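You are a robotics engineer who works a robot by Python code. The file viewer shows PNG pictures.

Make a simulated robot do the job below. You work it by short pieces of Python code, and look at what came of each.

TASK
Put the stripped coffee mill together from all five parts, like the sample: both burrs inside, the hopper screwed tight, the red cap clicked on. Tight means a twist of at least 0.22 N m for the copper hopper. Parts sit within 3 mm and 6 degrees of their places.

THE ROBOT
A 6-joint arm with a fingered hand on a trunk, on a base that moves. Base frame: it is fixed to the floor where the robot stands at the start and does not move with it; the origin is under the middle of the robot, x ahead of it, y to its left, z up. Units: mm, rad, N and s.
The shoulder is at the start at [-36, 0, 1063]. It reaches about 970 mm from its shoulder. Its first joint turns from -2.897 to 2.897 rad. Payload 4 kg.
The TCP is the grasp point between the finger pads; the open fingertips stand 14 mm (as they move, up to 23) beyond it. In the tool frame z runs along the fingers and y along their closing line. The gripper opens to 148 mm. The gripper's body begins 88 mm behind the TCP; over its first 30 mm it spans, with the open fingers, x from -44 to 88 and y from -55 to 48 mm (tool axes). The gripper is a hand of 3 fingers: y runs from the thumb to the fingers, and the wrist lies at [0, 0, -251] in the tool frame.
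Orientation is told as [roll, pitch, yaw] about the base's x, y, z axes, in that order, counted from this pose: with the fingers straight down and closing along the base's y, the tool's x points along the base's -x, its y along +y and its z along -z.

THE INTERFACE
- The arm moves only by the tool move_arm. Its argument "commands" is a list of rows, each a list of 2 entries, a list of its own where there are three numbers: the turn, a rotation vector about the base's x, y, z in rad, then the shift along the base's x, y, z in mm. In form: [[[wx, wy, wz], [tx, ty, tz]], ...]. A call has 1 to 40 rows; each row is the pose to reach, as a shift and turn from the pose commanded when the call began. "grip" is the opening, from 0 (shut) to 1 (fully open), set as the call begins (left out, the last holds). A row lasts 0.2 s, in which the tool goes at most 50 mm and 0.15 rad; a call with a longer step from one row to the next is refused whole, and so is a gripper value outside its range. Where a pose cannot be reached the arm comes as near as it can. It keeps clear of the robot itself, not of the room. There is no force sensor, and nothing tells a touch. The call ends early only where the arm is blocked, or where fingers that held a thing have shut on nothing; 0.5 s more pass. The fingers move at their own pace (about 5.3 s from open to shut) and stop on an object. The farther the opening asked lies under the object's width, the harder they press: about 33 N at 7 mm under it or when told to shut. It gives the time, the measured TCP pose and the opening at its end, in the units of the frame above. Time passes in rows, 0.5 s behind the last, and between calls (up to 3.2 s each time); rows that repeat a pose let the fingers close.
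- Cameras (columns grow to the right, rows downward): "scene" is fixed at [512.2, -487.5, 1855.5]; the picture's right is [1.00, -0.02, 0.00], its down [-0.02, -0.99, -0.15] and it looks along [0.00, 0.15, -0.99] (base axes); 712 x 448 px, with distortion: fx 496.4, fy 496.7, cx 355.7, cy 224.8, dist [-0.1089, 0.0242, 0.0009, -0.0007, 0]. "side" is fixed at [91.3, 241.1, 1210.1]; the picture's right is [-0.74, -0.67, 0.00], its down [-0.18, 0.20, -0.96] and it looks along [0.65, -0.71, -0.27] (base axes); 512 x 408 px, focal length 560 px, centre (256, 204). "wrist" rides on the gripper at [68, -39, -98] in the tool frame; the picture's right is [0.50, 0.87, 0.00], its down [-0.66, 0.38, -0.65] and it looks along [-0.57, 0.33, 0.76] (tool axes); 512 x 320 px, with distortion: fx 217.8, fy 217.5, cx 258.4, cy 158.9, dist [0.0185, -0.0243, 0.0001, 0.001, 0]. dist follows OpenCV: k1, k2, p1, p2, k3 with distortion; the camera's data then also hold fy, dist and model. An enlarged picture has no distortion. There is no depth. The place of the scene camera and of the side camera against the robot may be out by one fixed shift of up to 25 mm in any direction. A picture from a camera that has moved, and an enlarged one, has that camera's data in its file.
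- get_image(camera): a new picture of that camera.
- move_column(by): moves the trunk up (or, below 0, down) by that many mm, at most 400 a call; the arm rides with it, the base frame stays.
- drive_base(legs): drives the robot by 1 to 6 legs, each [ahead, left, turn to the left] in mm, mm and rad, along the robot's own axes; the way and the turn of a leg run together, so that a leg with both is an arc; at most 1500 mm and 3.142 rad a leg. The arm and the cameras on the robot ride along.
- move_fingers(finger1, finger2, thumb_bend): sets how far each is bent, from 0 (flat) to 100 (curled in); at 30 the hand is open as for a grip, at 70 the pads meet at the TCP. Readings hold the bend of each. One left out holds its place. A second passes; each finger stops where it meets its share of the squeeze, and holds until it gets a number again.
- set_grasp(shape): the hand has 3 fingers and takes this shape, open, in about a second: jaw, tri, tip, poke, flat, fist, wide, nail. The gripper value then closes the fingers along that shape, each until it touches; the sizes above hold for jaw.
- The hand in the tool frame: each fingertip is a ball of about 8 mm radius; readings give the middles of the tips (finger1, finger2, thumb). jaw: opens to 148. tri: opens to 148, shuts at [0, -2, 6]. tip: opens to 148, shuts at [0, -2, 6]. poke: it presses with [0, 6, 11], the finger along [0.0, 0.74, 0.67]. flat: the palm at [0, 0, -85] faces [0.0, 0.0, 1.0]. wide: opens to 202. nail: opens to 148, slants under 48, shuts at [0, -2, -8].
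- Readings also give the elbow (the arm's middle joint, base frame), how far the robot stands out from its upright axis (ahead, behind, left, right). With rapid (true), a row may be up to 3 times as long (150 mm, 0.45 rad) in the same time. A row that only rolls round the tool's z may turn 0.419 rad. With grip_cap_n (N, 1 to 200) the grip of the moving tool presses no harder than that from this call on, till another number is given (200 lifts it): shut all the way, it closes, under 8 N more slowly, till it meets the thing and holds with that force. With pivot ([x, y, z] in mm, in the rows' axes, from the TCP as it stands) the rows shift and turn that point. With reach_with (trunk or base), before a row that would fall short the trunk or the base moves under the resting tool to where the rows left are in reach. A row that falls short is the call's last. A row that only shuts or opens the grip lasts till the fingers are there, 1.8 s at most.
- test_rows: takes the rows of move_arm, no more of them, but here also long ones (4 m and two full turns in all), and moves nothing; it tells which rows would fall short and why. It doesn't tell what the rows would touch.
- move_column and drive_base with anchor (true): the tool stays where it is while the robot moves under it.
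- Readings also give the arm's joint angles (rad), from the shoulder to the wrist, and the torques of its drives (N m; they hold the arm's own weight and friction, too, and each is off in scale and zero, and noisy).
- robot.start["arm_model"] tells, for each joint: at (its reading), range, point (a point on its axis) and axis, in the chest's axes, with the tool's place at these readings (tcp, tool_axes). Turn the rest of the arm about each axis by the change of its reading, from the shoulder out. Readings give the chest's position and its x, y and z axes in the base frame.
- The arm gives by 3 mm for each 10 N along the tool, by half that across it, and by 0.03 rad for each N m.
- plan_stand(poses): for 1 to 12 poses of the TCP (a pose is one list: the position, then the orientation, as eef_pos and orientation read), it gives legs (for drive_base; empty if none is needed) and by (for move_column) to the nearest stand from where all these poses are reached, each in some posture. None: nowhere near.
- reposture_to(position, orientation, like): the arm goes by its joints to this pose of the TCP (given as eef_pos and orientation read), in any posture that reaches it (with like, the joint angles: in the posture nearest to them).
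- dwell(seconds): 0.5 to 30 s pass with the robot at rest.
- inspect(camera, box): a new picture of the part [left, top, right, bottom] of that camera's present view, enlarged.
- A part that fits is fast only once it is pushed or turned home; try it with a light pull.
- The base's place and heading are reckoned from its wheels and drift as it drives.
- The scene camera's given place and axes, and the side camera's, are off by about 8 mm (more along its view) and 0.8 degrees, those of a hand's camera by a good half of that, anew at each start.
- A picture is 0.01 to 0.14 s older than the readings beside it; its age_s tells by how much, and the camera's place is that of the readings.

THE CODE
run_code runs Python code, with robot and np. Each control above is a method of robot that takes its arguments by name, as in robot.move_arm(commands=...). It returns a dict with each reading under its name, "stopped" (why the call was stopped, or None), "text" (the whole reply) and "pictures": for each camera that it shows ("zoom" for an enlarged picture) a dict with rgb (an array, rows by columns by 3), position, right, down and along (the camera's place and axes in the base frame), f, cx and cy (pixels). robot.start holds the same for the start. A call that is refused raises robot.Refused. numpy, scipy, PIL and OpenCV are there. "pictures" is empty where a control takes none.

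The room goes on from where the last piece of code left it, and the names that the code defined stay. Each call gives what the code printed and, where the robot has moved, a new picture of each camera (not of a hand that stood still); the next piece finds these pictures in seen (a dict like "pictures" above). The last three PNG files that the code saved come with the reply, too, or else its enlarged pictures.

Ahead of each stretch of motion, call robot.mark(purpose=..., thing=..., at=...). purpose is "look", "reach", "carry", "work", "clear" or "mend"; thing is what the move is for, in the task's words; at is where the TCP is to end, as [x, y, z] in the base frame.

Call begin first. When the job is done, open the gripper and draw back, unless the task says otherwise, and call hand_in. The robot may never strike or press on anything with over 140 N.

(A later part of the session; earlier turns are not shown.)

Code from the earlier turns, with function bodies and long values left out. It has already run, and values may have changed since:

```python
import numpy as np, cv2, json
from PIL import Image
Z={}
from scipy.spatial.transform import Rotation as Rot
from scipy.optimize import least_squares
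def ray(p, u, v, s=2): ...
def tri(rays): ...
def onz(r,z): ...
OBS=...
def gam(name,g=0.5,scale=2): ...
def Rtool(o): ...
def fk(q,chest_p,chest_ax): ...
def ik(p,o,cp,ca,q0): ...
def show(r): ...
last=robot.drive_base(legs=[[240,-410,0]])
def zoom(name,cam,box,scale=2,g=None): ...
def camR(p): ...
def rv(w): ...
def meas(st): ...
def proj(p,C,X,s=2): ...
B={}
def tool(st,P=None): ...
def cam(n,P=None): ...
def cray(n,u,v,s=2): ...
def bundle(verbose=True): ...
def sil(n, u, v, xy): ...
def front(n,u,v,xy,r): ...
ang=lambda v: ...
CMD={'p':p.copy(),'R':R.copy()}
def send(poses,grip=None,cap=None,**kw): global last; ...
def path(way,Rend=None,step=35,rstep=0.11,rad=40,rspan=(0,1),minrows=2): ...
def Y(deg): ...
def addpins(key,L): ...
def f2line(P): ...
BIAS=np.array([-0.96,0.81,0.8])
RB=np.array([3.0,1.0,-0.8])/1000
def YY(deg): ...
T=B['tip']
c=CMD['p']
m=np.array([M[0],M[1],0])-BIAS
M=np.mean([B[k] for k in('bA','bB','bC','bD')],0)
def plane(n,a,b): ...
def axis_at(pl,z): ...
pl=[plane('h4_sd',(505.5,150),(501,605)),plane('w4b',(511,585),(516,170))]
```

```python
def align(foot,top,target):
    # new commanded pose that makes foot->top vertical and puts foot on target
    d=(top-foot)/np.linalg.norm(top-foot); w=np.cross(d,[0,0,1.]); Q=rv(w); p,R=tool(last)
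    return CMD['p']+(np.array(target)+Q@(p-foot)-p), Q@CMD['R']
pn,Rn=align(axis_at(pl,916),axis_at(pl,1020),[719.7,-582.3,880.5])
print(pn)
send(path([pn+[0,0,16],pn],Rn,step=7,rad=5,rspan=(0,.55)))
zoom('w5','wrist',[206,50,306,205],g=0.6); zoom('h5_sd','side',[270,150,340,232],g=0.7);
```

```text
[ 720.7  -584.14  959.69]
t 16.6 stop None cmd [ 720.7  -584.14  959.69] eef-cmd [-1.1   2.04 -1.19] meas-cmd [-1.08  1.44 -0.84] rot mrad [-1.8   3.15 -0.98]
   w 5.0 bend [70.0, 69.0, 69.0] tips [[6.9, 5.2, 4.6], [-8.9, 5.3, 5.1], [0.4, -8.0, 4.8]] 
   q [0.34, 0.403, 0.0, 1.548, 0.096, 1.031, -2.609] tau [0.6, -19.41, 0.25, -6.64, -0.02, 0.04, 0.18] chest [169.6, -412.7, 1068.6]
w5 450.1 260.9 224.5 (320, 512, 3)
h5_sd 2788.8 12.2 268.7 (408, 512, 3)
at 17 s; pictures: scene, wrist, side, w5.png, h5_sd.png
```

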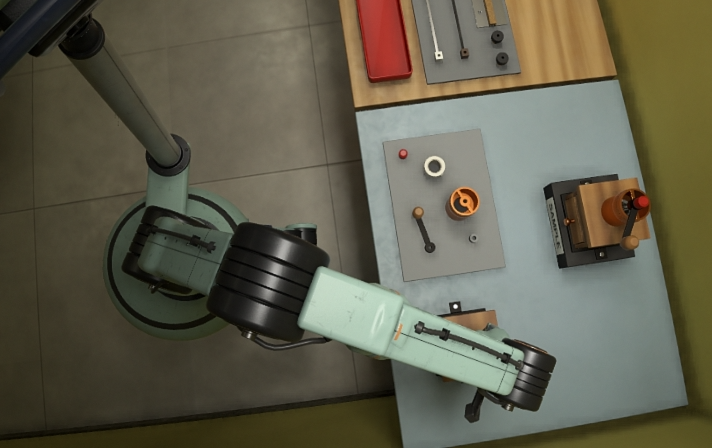

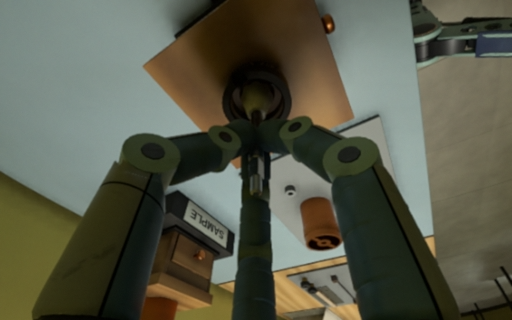

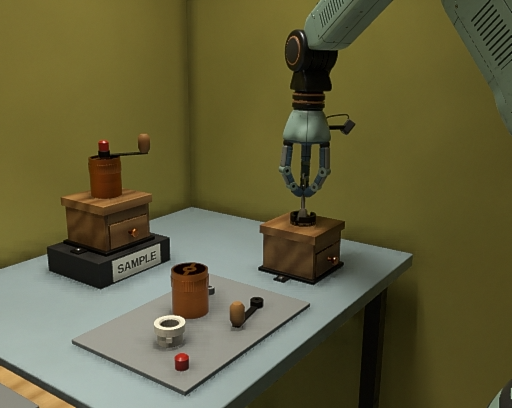

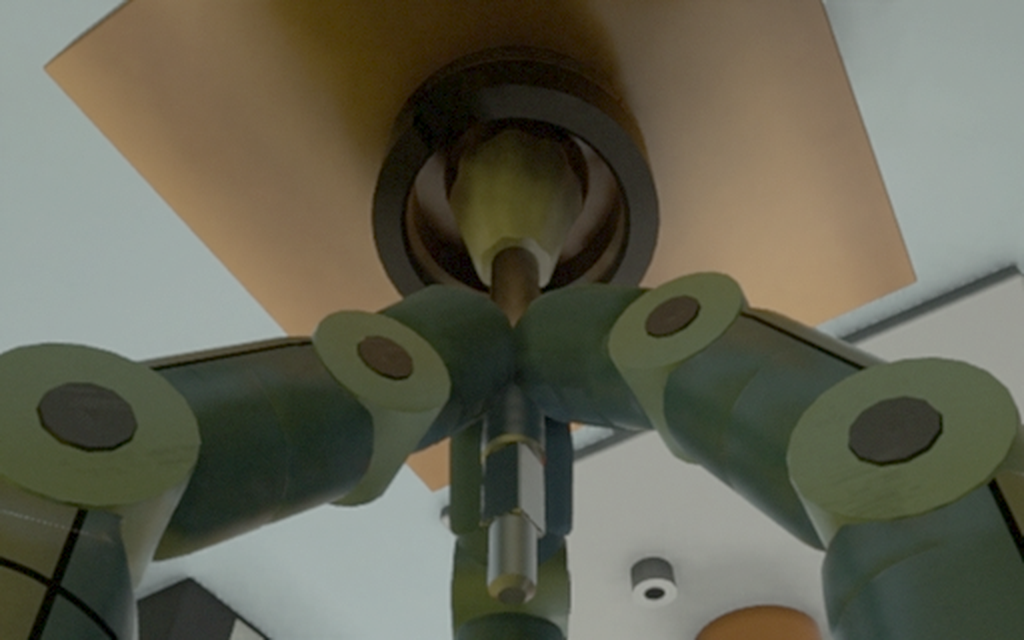

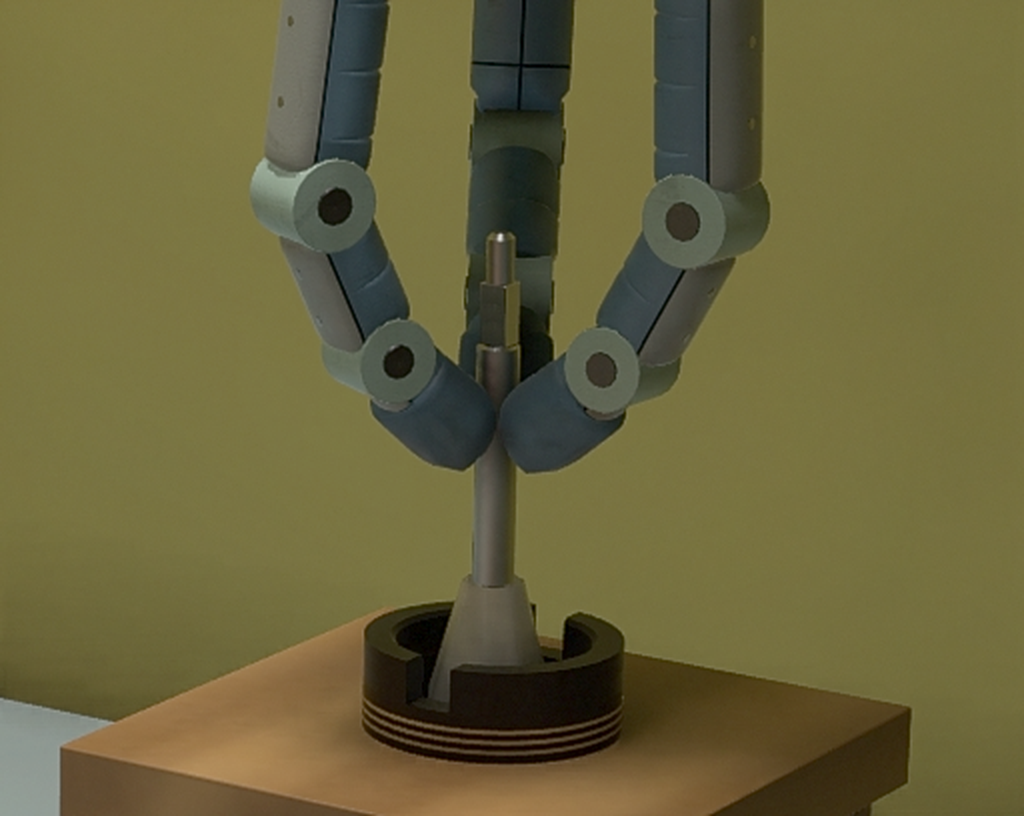

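```python
zt=sil('h5_sd',501,234,M); print('tip',zt)
assert 984<zt[1]<990
OBS['bA']+=[('w5',917,280)];OBS['bC']+=[('w5',44,67)];OBS['bB']+=[('w5',433,492)]
c=CMD['p'].copy()
robot.mark(purpose='clear',thing='cone burr',at=[c[0],c[1],1030])
send([(c,CMD['R'])],grip=26/148)
T=B['ring']; t=np.array([T[0],T[1],0])-BIAS
robot.mark(purpose='reach',thing='ring burr',at=[T[0],T[1],837.5])
send(path([[c[0],c[1],1045],t+[0,0,1000],t+[0,0,865]],YY(77.8),rad=[40,110],rspan=(.12,.9),step=36),grip=62/148)
zoom('w6','wrist',[170,50,350,190]); zoom('h6_sd','side',[120,270,220,360]); zoom('m6_sd','side',[275,170,335,232],g=0.7);
```

```text
tip [  1.07 987.94]
t 17.8 stop None cmd [ 720.7  -584.14  959.69] eef-cmd [-1.1   2.04 -0.79] meas-cmd [-1.06  1.46 -0.43] rot mrad [-1.67  2.89 -0.96]
   w 26.5 bend [63.0, 63.0, 63.0] tips [[18.6, 10.9, 5.3], [-18.2, 9.5, 6.1], [-0.3, -20.7, 6.4]] 
   q [0.34, 0.403, 0.0, 1.548, 0.096, 1.033, -2.611] tau [0.78, -18.23, 0.19, -6.78, -0.02, 0.05, 0.17] chest [169.6, -412.7, 1068.6]
t 22.4 stop None cmd [ 671.75 -214.4   864.2 ] eef-cmd [-0.55  1.5   1.1 ] meas-cmd [-0.44  0.88  0.83] rot mrad [-2.7   3.16 -2.85]
   w 62.3 bend [53.0, 53.0, 53.0] tips [[33.9, 20.4, 6.6], [-34.8, 18.9, 6.1], [0.1, -39.6, 5.9]] 
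   q [-0.422, 0.468, 0.0, 1.77, -0.108, 0.752, -2.438] tau [-1.33, -19.11, -0.03, -5.57, -0.11, -0.01, 0.21] chest [169.7, -412.7, 1068.6]
w6 498.0 252.6 248.7 (320, 512, 3)
h6_sd 2540.9 645.9 -299.2 (408, 512, 3)
m6_sd 3688.4 -66.5 223.7 (408, 512, 3)
at 22 s; pictures: scene, wrist, side, w6.png, h6_sd.png, m6_sd.png
```

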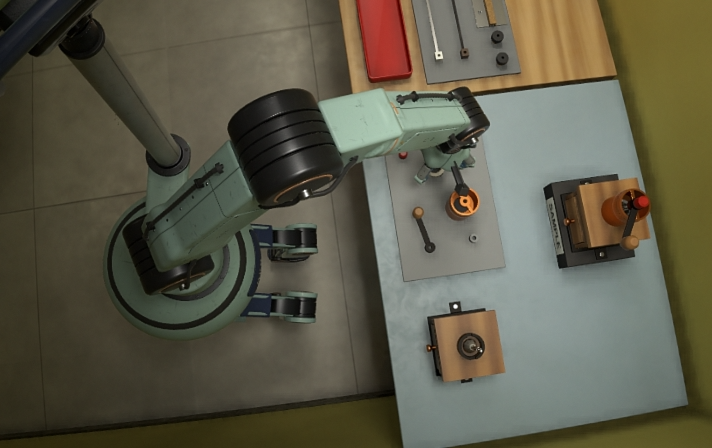

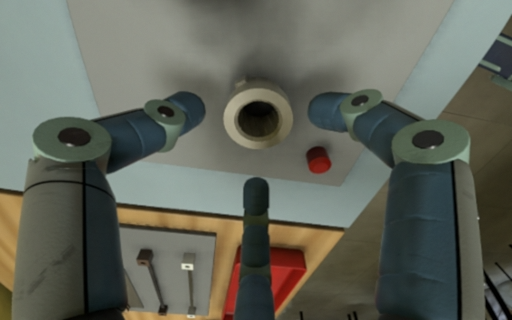

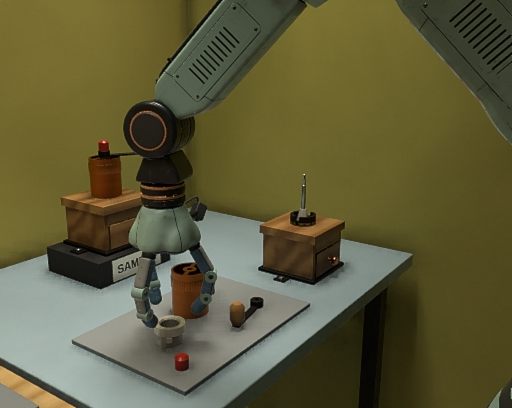

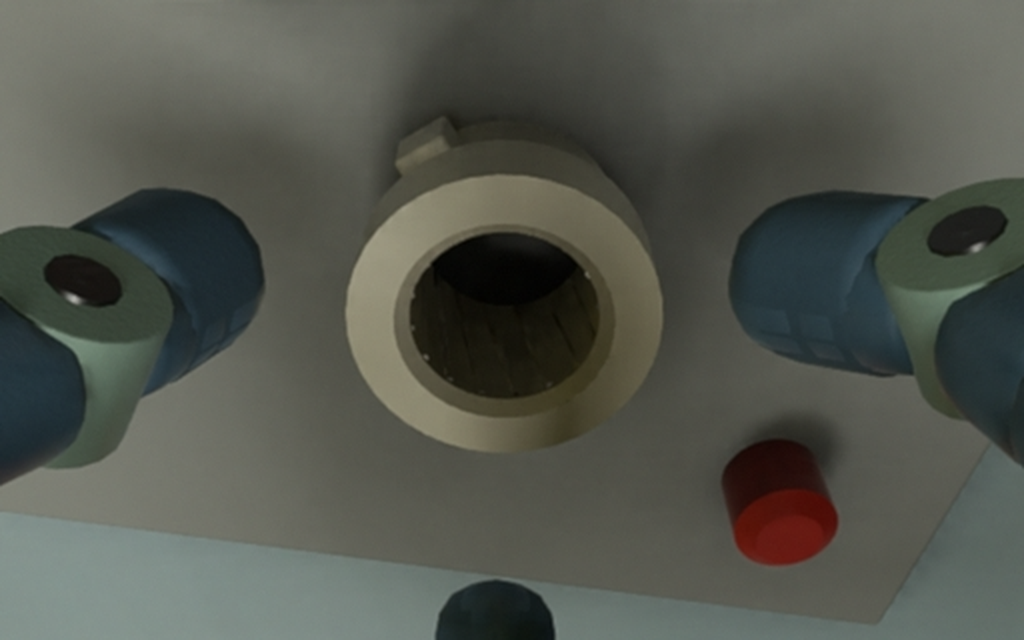

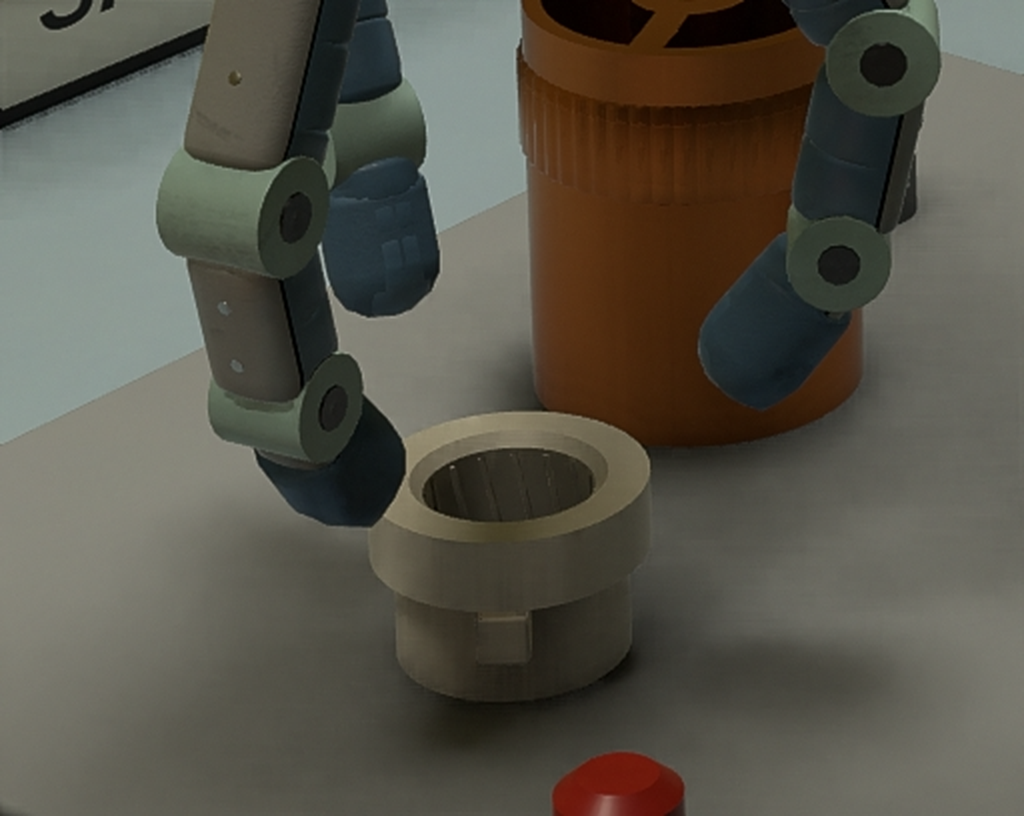

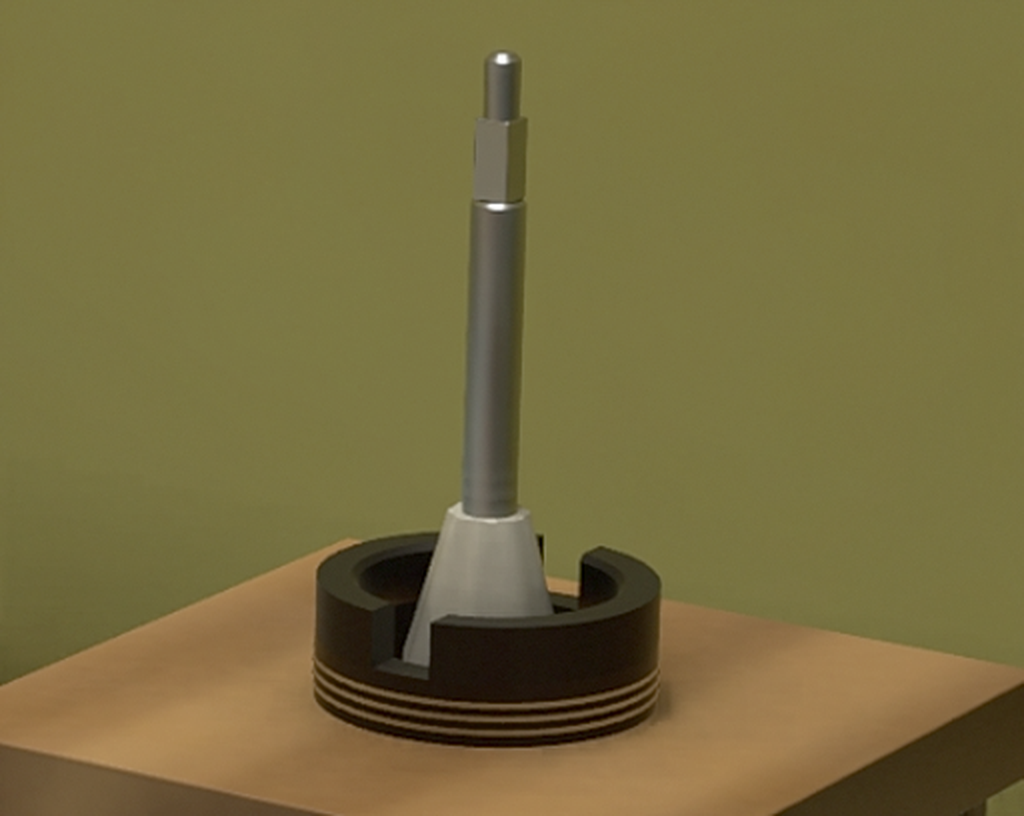

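```python
from scipy.ndimage import map_coordinates, gaussian_filter
def circ(c,r,tilt=(0,0),a=None,dz=0):
    a=np.linspace(0,2*np.pi,120,endpoint=False) if a is None else a
    Q=rv([tilt[0],tilt[1],0]); return np.asarray(c)+np.c_[r*np.cos(a),r*np.sin(a),0*a+dz]@Q.T
def edges(n,X,X2,w):
    p=Z[n];C=cam(n);uv=proj(p,C,X,1);t=proj(p,C,X2,1)-uv;t/=np.linalg.norm(t,axis=1)[:,None];nn=np.c_[t[:,1],-t[:,0]]
    im=gaussian_filter((p['rgb']/255.)**0.7,(0.7,0.7,0));s=np.arange(-w,w+.01,.1)
    P=uv[:,None]+s[None,:,None]*nn[:,None]
    v=np.stack([map_coordinates(im[...,k],[P[...,1]-.5,P[...,0]-.5],order=3,mode='nearest') for k in range(3)],-1)
    g=np.linalg.norm(np.gradient(v,axis=1),axis=2)*10;i=g.argmax(1);ok=(i>1)&(i<len(s)-2)&(g.max(1)>0.012)
    return P[np.arange(len(i)),i],nn,ok
def fitc(c0,items,tilt=False,t0=(0,0),fixz=False,ws=(5,3,2),save=True):
    # items: (pic, r, dz[, angle range deg])
    x=np.r_[c0,t0].astype(float); free=[0,1]+([] if fixz else [2])+([3,4] if tilt else [])
    for w in ws:
        D=[]
        for it in items:
            n,r,dz=it[:3];a=np.radians(np.arange(*(it[3] if len(it)>3 else (0,360)),3.))
            e,nn,ok=edges(n,circ(x[:3],r,x[3:],a,dz),circ(x[:3],r,x[3:],a+.01,dz),w);D.append((n,r,dz,a[ok],e[ok],nn[ok],cam(n)))
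        def f(y,split=False):
            z=x.copy();z[free]=y
            o=[((proj(Z[n],C,circ(z[:3],r,z[3:],a,dz),1)-e)*nn).sum(1) for n,r,dz,a,e,nn,C in D]
            return o if split else np.concatenate(o)
        o=least_squares(f,x[free],loss='cauchy',f_scale=0.4,x_scale=np.array([1,1,1,.02,.02])[free]);x[free]=o.x
    print('fit',x[:3],'tilt deg',np.degrees(x[3:]),[(d[0],d[1],round(float(np.median(e)),2),round(float(np.median(np.abs(e))),2),len(e)) for d,e in zip(D,f(o.x,True))])
    if save:
        for n in {d[0] for d in D}:
            im=cv2.resize((255*(Z[n]['rgb']/255.)**.65).astype(np.uint8),None,fx=2,fy=2,interpolation=cv2.INTER_CUBIC)
            for d in D:
                if d[0]==n:
                    for u,v in proj(Z[n],d[6],circ(x[:3],d[1],x[3:],d[3],d[2]))[::2]: cv2.circle(im,(int(u),int(v)),1,(0,255,0),-1)
            Image.fromarray(im).save(n+'_fit.png')
    return x
x=fitc(B['ring'],[('w6',22,0),('ring_sc',22,0),('h6_sd',22,0)])
x=fitc(B['ring'],[('w6',22,0)],save=False)
OBS['ring']+=[('w6',*proj(Z['w6'],cam('w6'),x[:3]))]; OBS['cap']+=[('w6',788,538)]
bundle(False);p,R=tool(last);print(p,p-CMD['p'],B['ring'],B['cap'],1000*Rot.from_matrix(R@Y(77.8).T).as_rotvec())
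zoom('m6_sc','scene',[456,330,492,362],g=0.6);
```

```text
fit [ 670.71 -213.69  835.69] tilt deg [0. 0.] [('w6', 22, -0.22, 0.9, 76), ('ring_sc', 22, 0.31, 0.31, 120), ('h6_sd', 22, 0.0, 0.11, 98)]
fit [ 670.55 -215.28  837.5 ] tilt deg [0. 0.] [('w6', 22, -0.0, 0.1, 120)]
cost 23.97392074598742 134
  res cap w0 [-3.33  1.29]
  tip hand_sd [2.78 0.95]
  tip hand_sd [-5.94  1.09]
  tip h1_sd [-3.55 -2.04]
  extra [-0.48  0.48  0.36 -0.31  0.08  0.14 -0.06 -0.13]
  extra [ 0.28  0.25  0.21  0.46  0.12 -0.28  0.01 -0.74  0.07 -0.07  0.02 -0.38]
  extra [ 0.08 -0.15 -0.05  0.06 -0.08 -0.27 -0.07  0.07]
  extra [ 0.17  0.19  0.4   0.4  -0.62]
  extra [ 0.2   0.22  0.16 -0.06 -0.24 -0.26 -0.22  0.05]
  extra [-0.24  0.16 -0.57  0.3   0.04 -0.21  0.05 -0.17  0.09 -0.08  0.57  0.18]
mill [ 719.72 -582.1   890.53]
[ 671.74 -213.09  865.07] [-0.01  1.31  0.87] [ 670.6  -213.64  835.48] [ 605.46 -180.54  823.75] [-5.6   2.12 -2.28]
m6_sc 6714.3 -1266.1 -1435.0 (449, 712, 3)
at 22 s; pictures: h6_sd_fit.png, ring_sc_fit.png, m6_sc.png
```

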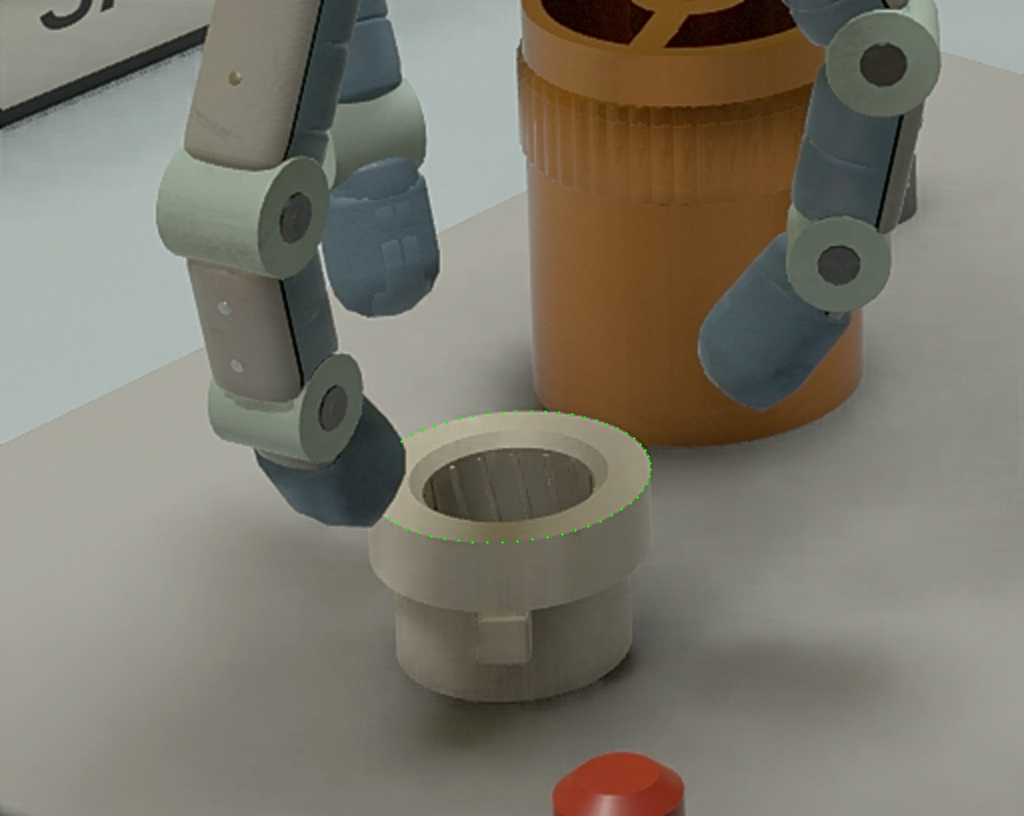

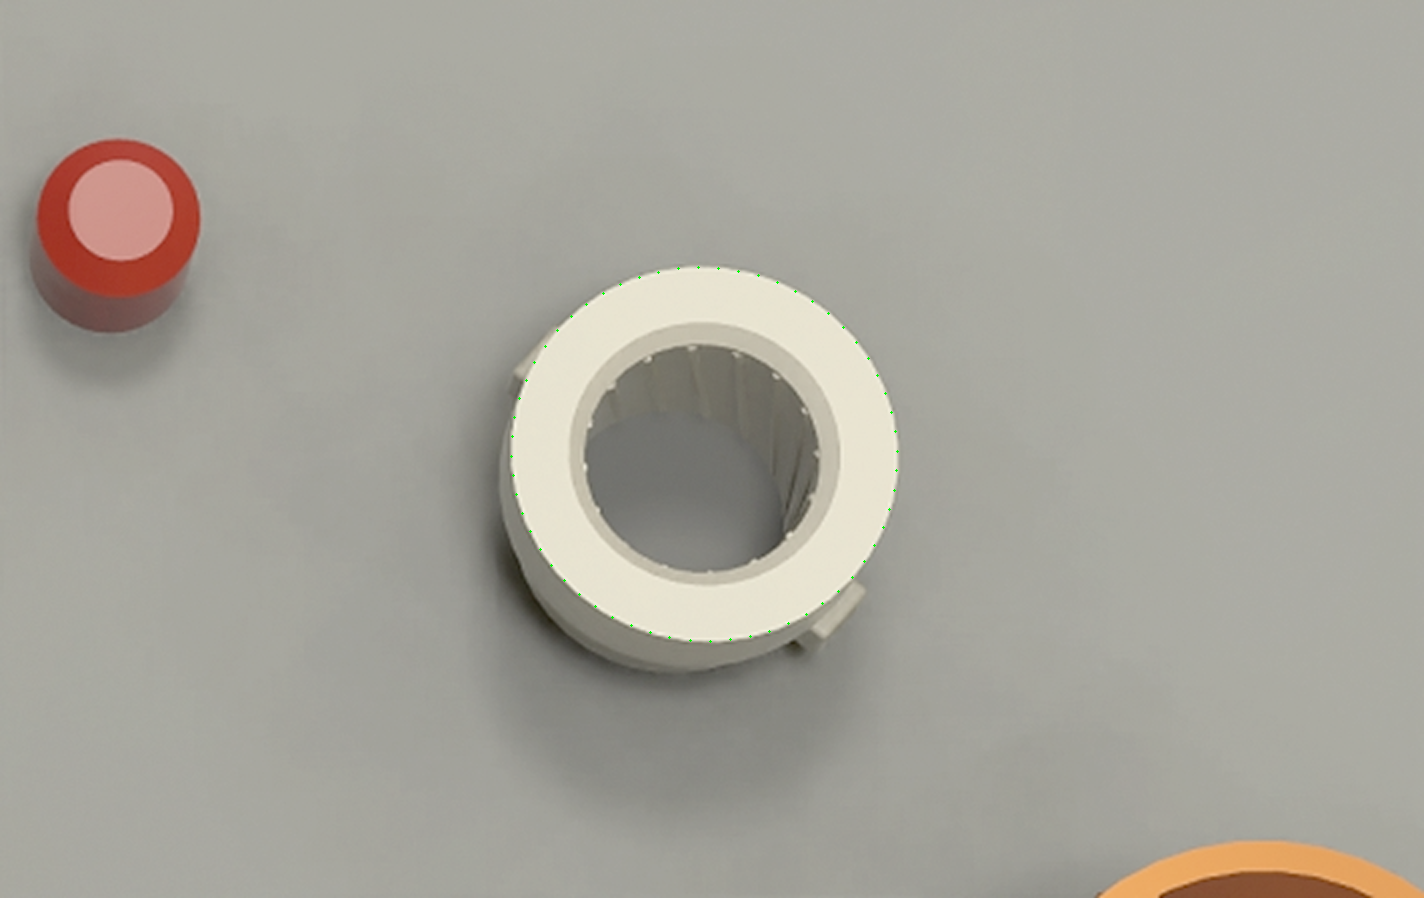

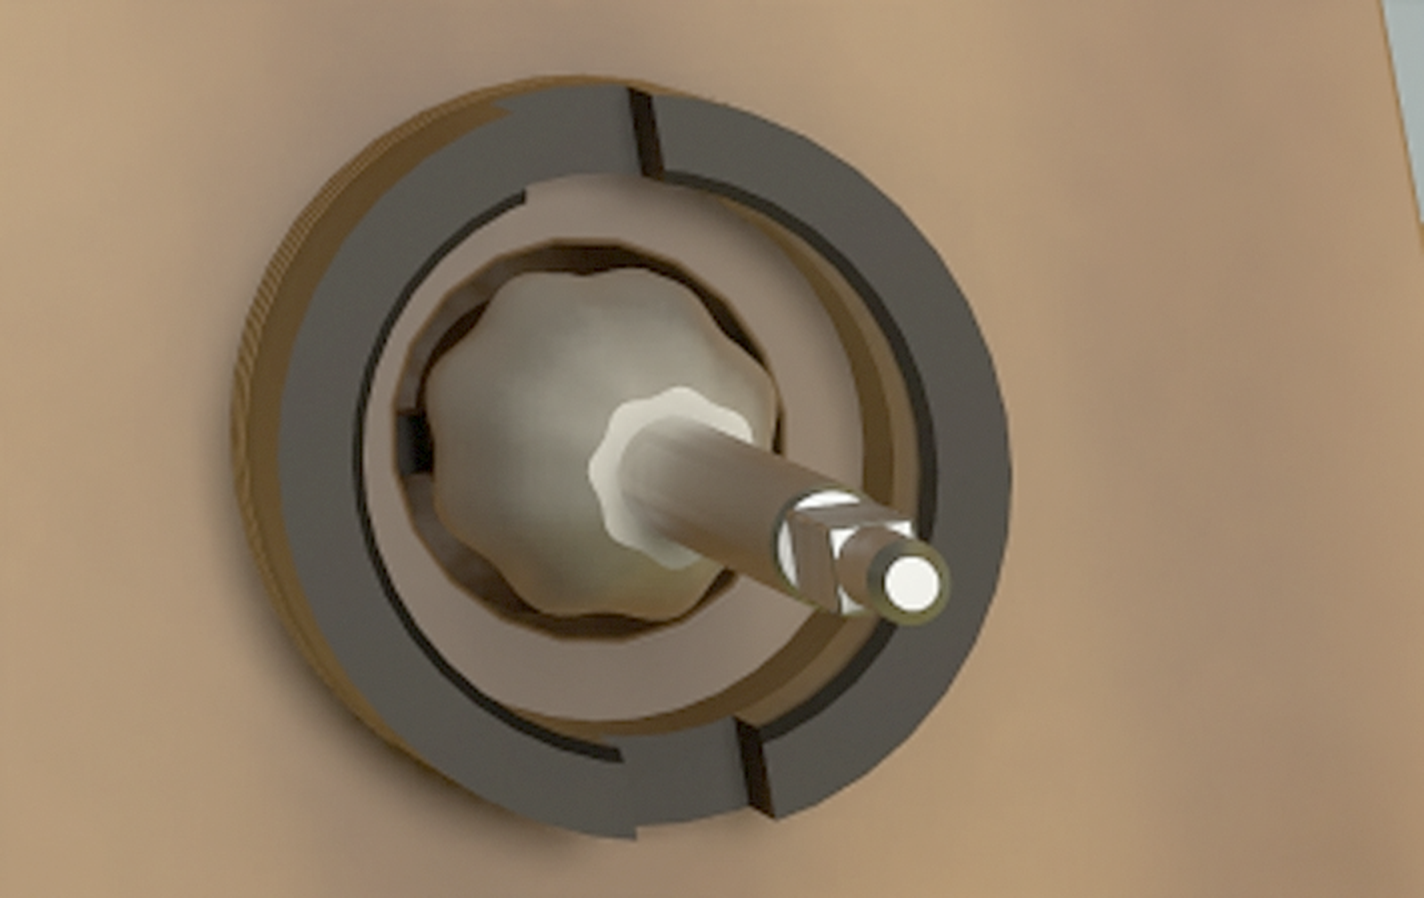

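```python
print('shaft tip',tri([cray('m6_sc',912,583),cray('m6_sd',503,53)]))
p,R=tool(last); T=B['ring']
RB=np.array([-1.8,2.6,-1.2])/1000
send(path([CMD['p']+[T[0],T[1],837.3]-p],YY(77.8),step=12),grip=54/148)
send([(CMD['p'],CMD['R'])],grip=0,cap=18)
zoom('w7','wrist',[170,70,350,210],g=0.7); zoom('h7_sd','side',[120,270,220,360]);
```

```text
shaft tip (array([ 719.69, -581.75,  987.01]), array([0.05, 0.05]))
t 23.6 stop None cmd [ 670.62 -214.95  836.43] eef-cmd [-0.72  0.95  1.37] meas-cmd [-0.88  0.08  0.56] rot mrad [ 1.87 -3.79 -3.74]
   w 54.5 bend [56.0, 56.0, 55.0] tips [[29.9, 17.0, 5.9], [-30.5, 16.8, 6.0], [-0.8, -34.5, 7.0]] 
   q [-0.414, 0.508, 0.0, 1.796, -0.11, 0.674, -2.44] tau [-1.26, -19.17, 0.25, -5.23, -0.05, 0.0, 0.16] chest [169.6, -412.7, 1068.6]
t 24.9 stop None cmd [ 670.62 -214.95  836.43] eef-cmd [-0.82  1.05  1.37] meas-cmd [-1.02  0.18  0.55] rot mrad [ 1.91 -3.97 -3.62]
   w 40.7 bend [61.0, 60.0, 59.0] tips [[22.6, 13.2, 4.7], [-24.3, 13.4, 5.1], [0.3, -27.9, 5.4]] 
   q [-0.414, 0.508, 0.0, 1.796, -0.11, 0.674, -2.44] tau [-1.19, -18.81, 0.18, -5.52, -0.03, 0.07, 0.15] chest [169.6, -412.7, 1068.6]
w7 498.0 252.5 203.0 (320, 512, 3)
h7_sd 2540.9 645.9 -299.2 (408, 512, 3)
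at 25 s; pictures: scene, wrist, side, w7.png, h7_sd.png
```

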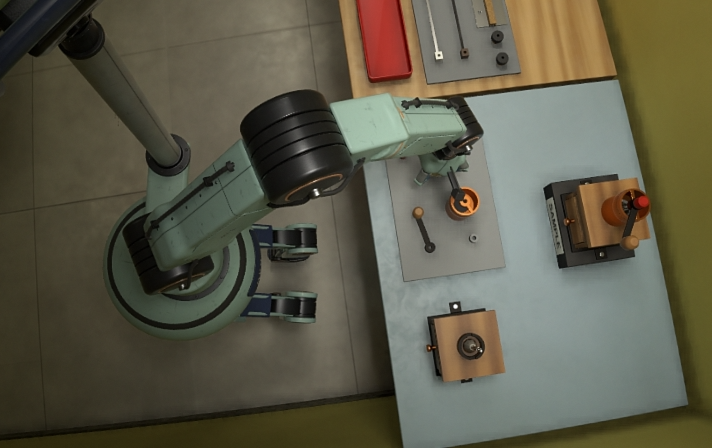

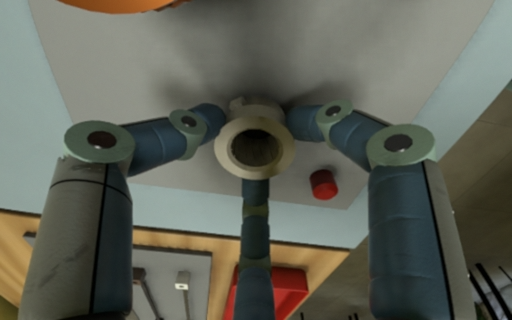

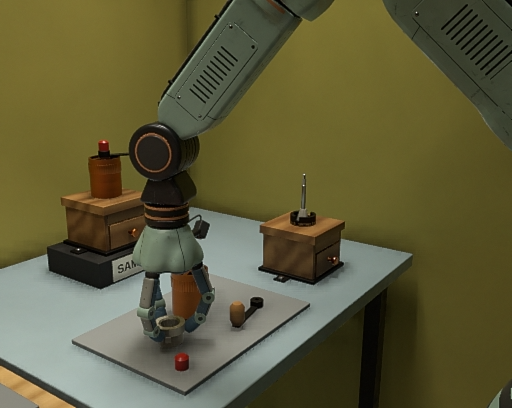

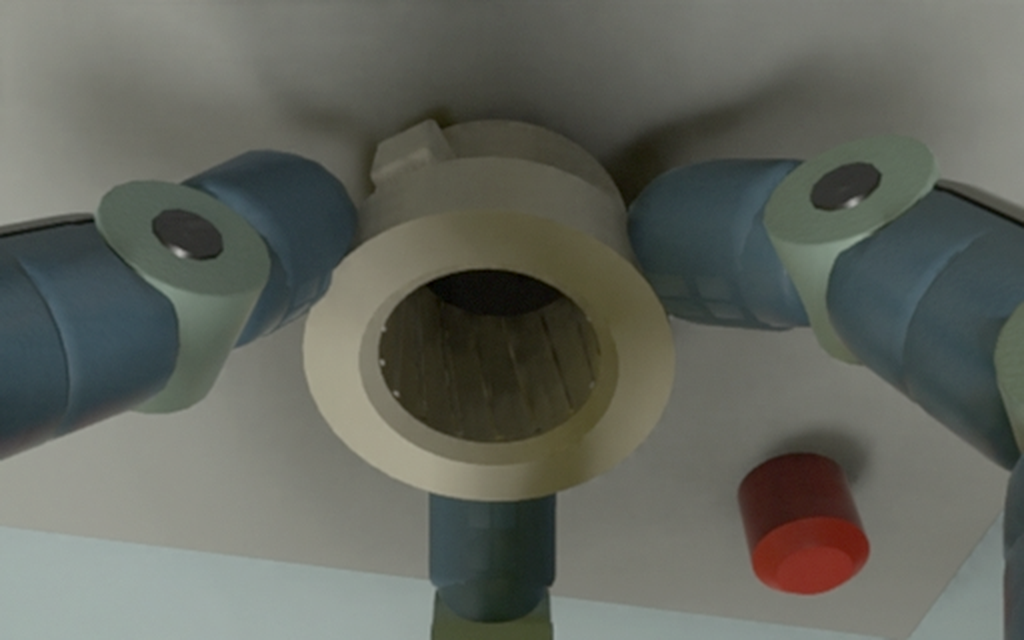

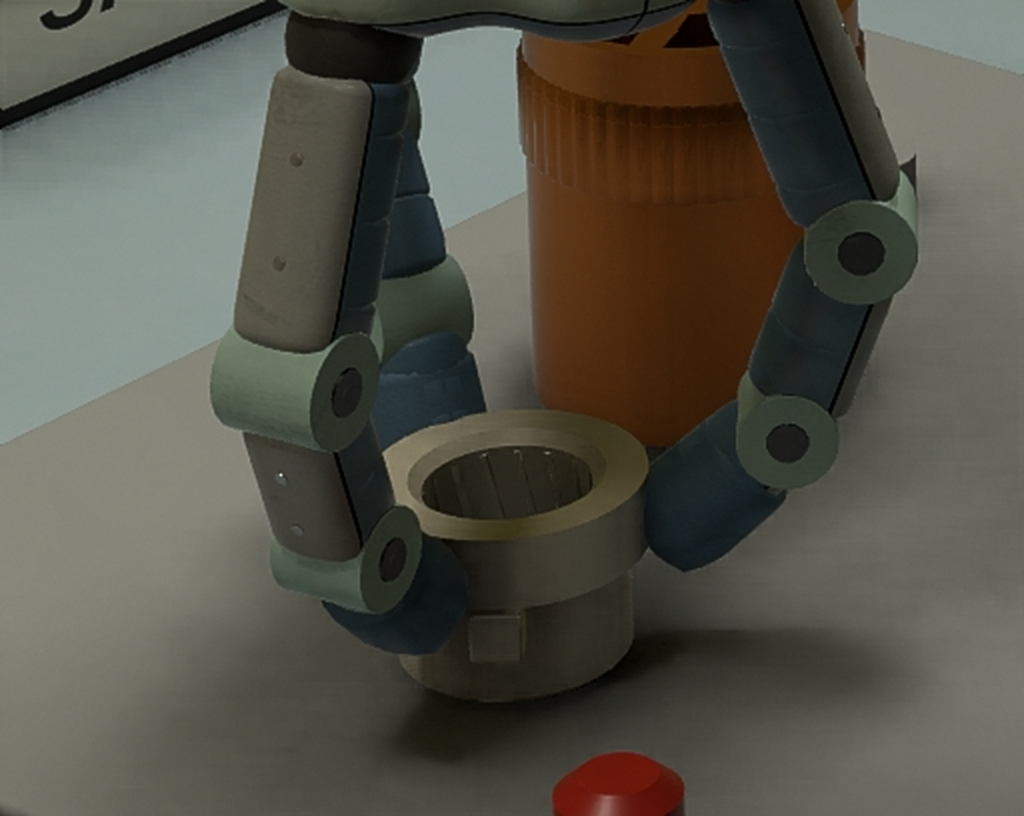

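```python
BIAS=np.array([-1.0,0.7,0.3]); RB=np.array([0,1.5,-1.0])/1000
robot.mark(purpose='carry',thing='ring burr',at=[M[0],M[1],922])
c=CMD['p']; m=np.array([M[0],M[1],0])-BIAS
send(path([[c[0],c[1],1055],m+[0,0,1065],m+[0,0,946]],YY(40),rad=[140,42],rspan=(.1,.75),step=30))
zoom('w8','wrist',[180,60,340,200],g=0.6); zoom('w8b','wrist',[100,20,400,240],g=0.7); zoom('h8_sd','side',[275,178,335,232],g=0.6);
```

```text
t 31.4 stop None cmd [ 720.73 -582.85  945.7 ] eef-cmd [-0.43  0.45  0.6 ] meas-cmd [-0.31  0.68 -0.32] rot mrad [ 1.61 -3.96  3.21]
   w 41.3 bend [60.0, 60.0, 59.0] tips [[22.8, 14.3, 5.3], [-21.9, 13.3, 5.2], [0.3, -27.9, 5.4]] 
   q [0.328, 0.414, 0.0, 1.573, 0.072, 0.986, -2.642] tau [1.05, -19.32, 0.31, -6.56, -0.03, -0.03, 0.17] chest [169.7, -412.7, 1068.6]
w8 498.3 252.4 225.9 (320, 512, 3)
w8b 315.2 269.0 202.5 (320, 512, 3)
h8_sd 4234.8 -114.2 196.4 (408, 512, 3)
at 31 s; pictures: scene, wrist, side, w8.png, w8b.png, h8_sd.png
```

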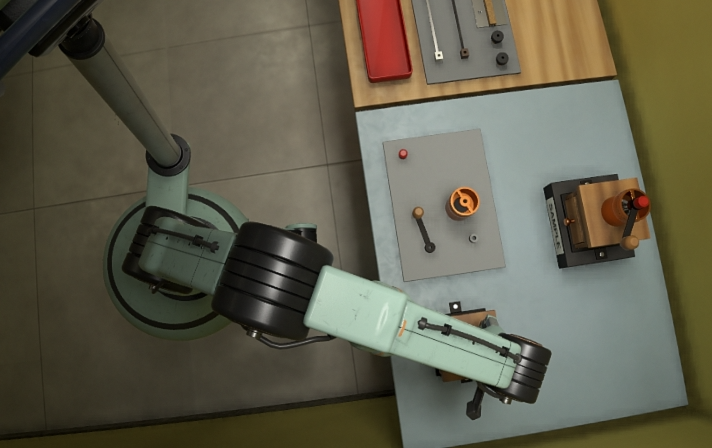

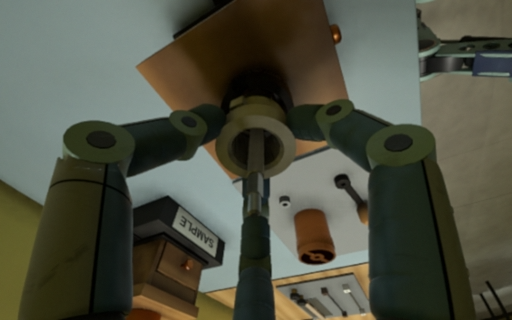

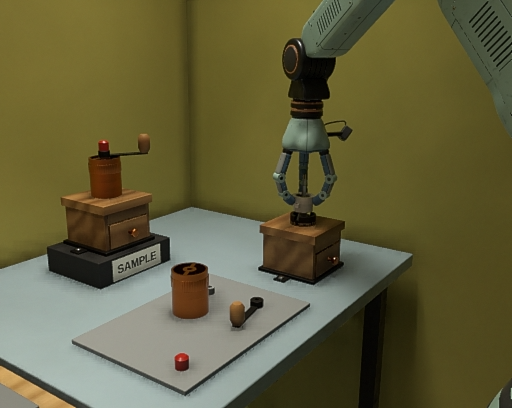

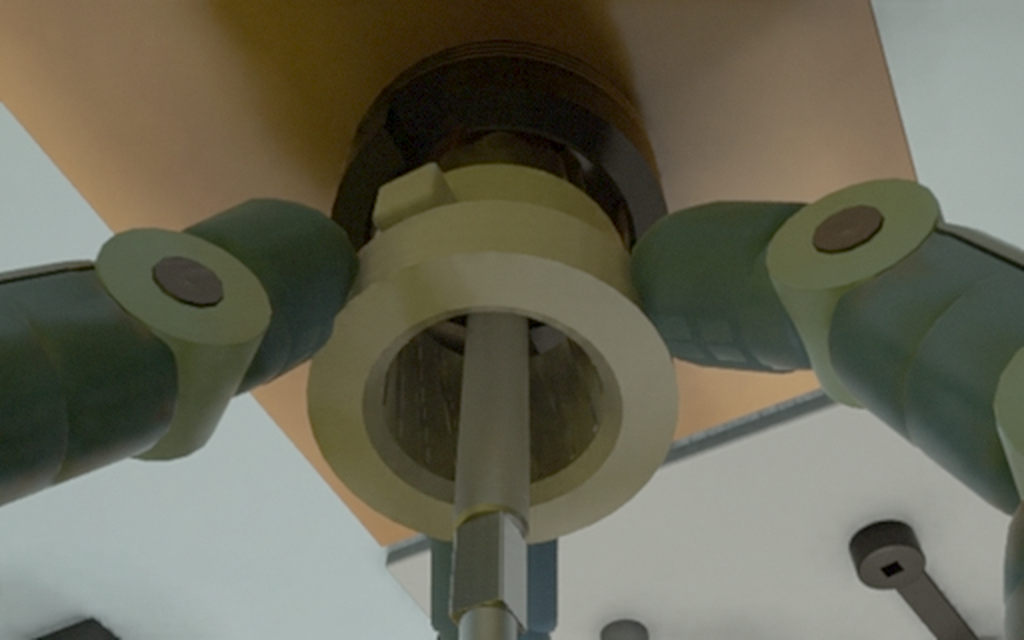

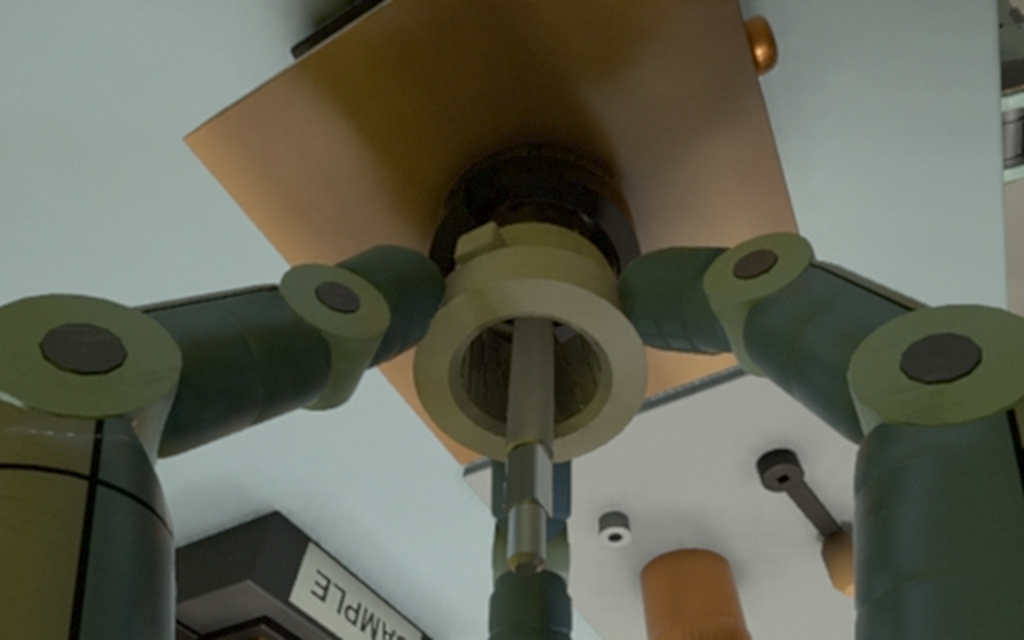

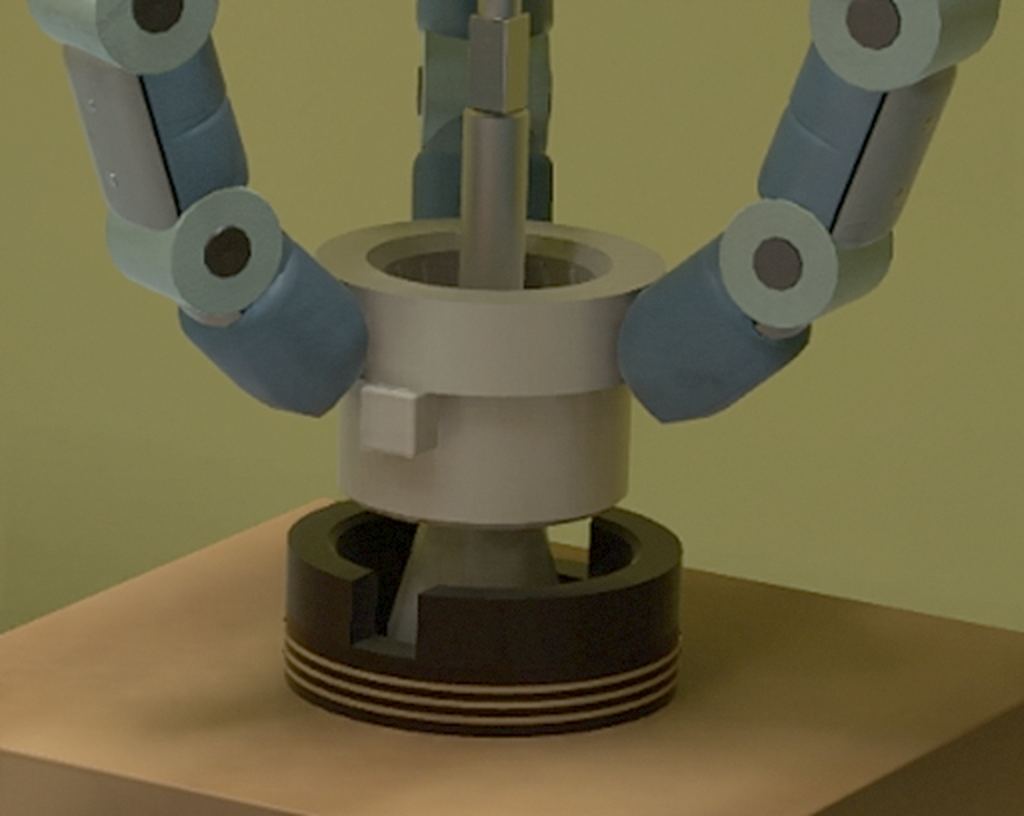

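```python
OBS['bC']+=[('w8b',183,139)];OBS['bB']+=[('w8',385,547)];OBS['hub']+=[('w8',892,569)]
OBS['stip']=[('m6_sc',912,583),('m6_sd',503,53),('w8b',526.5,564)]
import io,contextlib
def qb():
    with contextlib.redirect_stdout(io.StringIO()) as f: bundle(False)
    print('\n'.join(l for l in f.getvalue().splitlines() if not l.startswith('  extra') and not l.startswith('  tip')))
    global M; M=np.mean([B[k] for k in('bA','bB','bC','bD')],0)
    p,R=tool(last);print('tool',p,p-CMD['p'],1000*Rot.from_matrix(R@CMD['R'].T).as_rotvec())
qb()
xc=fitc([M[0],M[1],908.5],[('sock',25,0,(-75,80)),('mill_sd',25,0,(-130,-95)),('mill_sd',25,0,(-65,30))],save=False)
x=fitc([M[0],M[1],944],[('w8',22,0),('h8_sd',22,0),('w8',22,-12,(200,270)),('h8_sd',22,-12,(115,165))],tilt=True,ws=(8,5,3,2))
for n,uv,dz in(('h8_sd',(388,453),-20),('w8',(408,174),-20)):
    o,d=cray(n,*uv);z=front(n,*uv,x[:3],24);X=onz((o,d),z);print(n,X,ang(X-x[:3]))
X=onz(cray('h8_sd',383,652),front('h8_sd',383,652,M,24.5));print('slot',X,ang(X-M))
```

```text
cost 27.10199189747507 143
  res cap w0 [-3.15  1.38]
mill [ 719.79 -582.11  890.55]
tool [ 720.3  -582.13  945.41] [-0.44  0.72 -0.29] [ 0.94 -3.89  2.83]
fit [ 719.74 -582.21  908.86] tilt deg [0. 0.] [('sock', 25, 0.0, 0.19, 50), ('mill_sd', 25, 0.1, 0.1, 12), ('mill_sd', 25, 0.0, 0.1, 32)]
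fit [ 720.4  -581.77  945.83] tilt deg [ 0.34 -0.02] [('w8', 22, 0.18, 0.2, 104), ('h8_sd', 22, 0.19, 0.4, 107), ('w8', 22, -0.1, 0.19, 21), ('h8_sd', 22, -0.69, 0.69, 17)]
h8_sd [ 716.83 -558.04  926.14] 98.53799619491667
w8 [ 722.9  -605.64  926.54] -84.0259534271708
slot [ 716.55 -557.82  900.46] 97.60424399253024
at 31 s; pictures: w8_fit.png, h8_sd_fit.png
```

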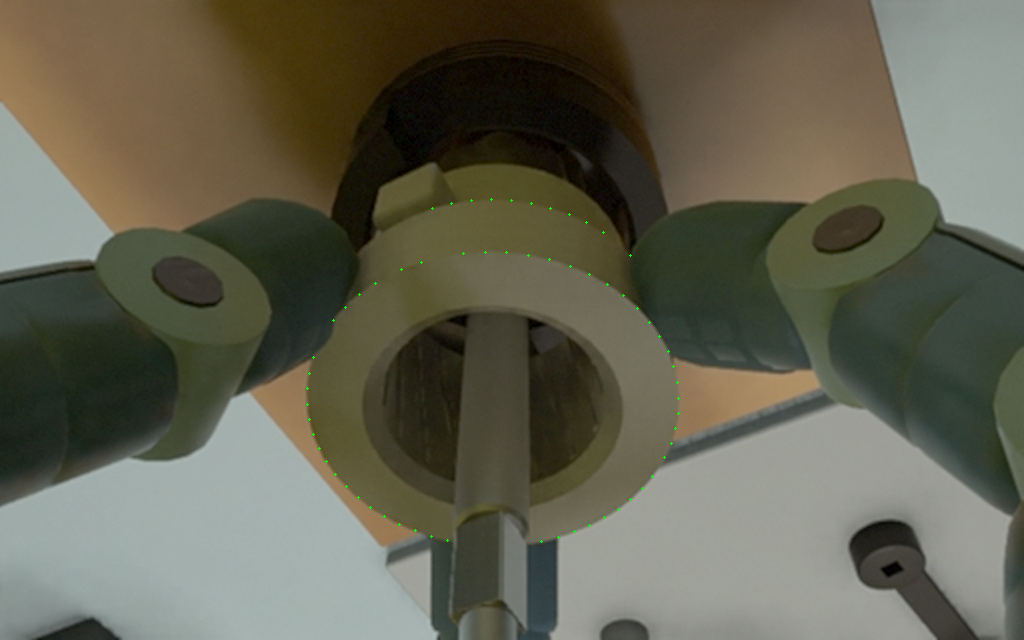

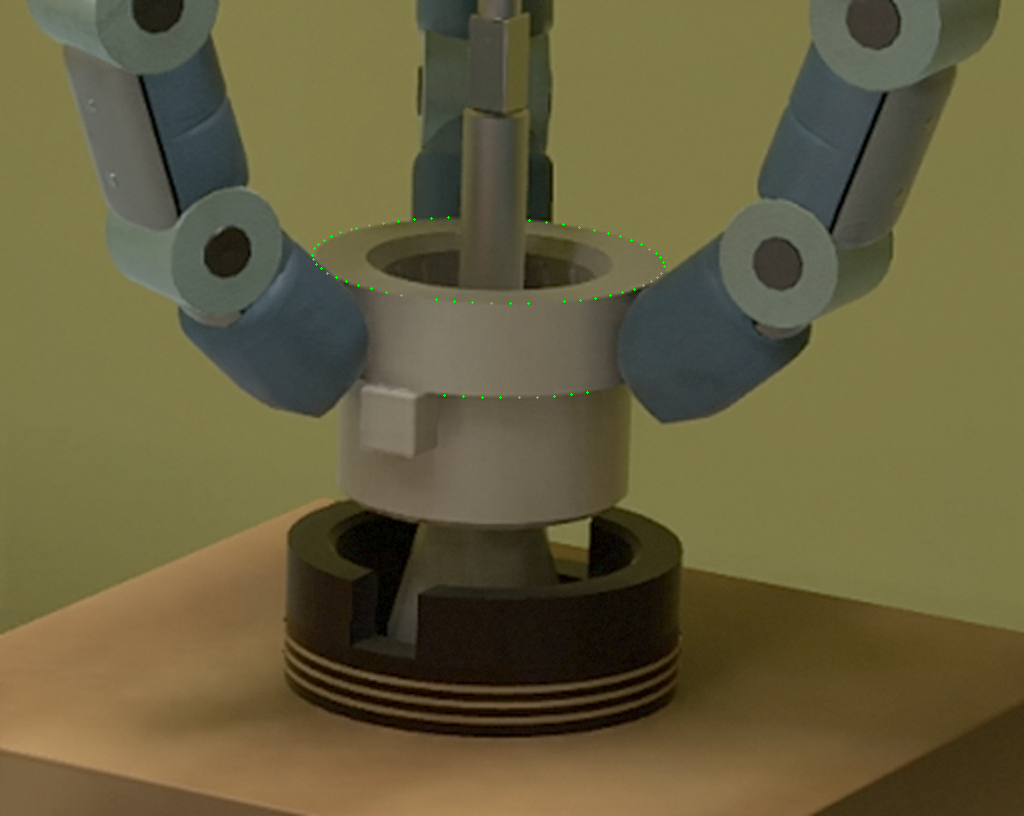

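```python
pn=CMD['p']+[-0.6,-0.45,-25.3]
send(path([pn+[0,0,19],pn],step=6,rad=3))
zoom('w9','wrist',[180,60,340,200],g=0.6); zoom('h9_sd','side',[275,178,335,232],g=0.6)
x=fitc([M[0],M[1],921],[('h9_sd',22,0),('w9',22,0)],ws=(8,5,3,2),save=False)
```

```text
t 33.0 stop None cmd [ 720.13 -583.3   920.4 ] eef-cmd [-0.83 -0.1   2.8 ] meas-cmd [-0.42 -0.12  2.54] rot mrad [ 2.54 -4.99  1.74]
   w 41.6 bend [60.0, 60.0, 59.0] tips [[24.3, 13.2, 4.7], [-23.0, 14.0, 5.4], [0.3, -27.9, 5.4]] 
   q [0.328, 0.443, 0.0, 1.597, 0.077, 0.932, -2.648] tau [0.95, -15.57, 0.16, -5.16, -0.15, -0.07, 0.12] chest [169.3, -412.6, 1068.6]
w9 498.3 252.4 225.9 (320, 512, 3)
h9_sd 4234.8 -114.2 196.4 (408, 512, 3)
fit [ 719.33 -583.99  924.41] tilt deg [0. 0.] [('h9_sd', 22, -0.49, 0.69, 25), ('w9', 22, -0.18, 0.29, 109)]
at 33 s; pictures: scene, wrist, side, w9.png, h9_sd.png
```

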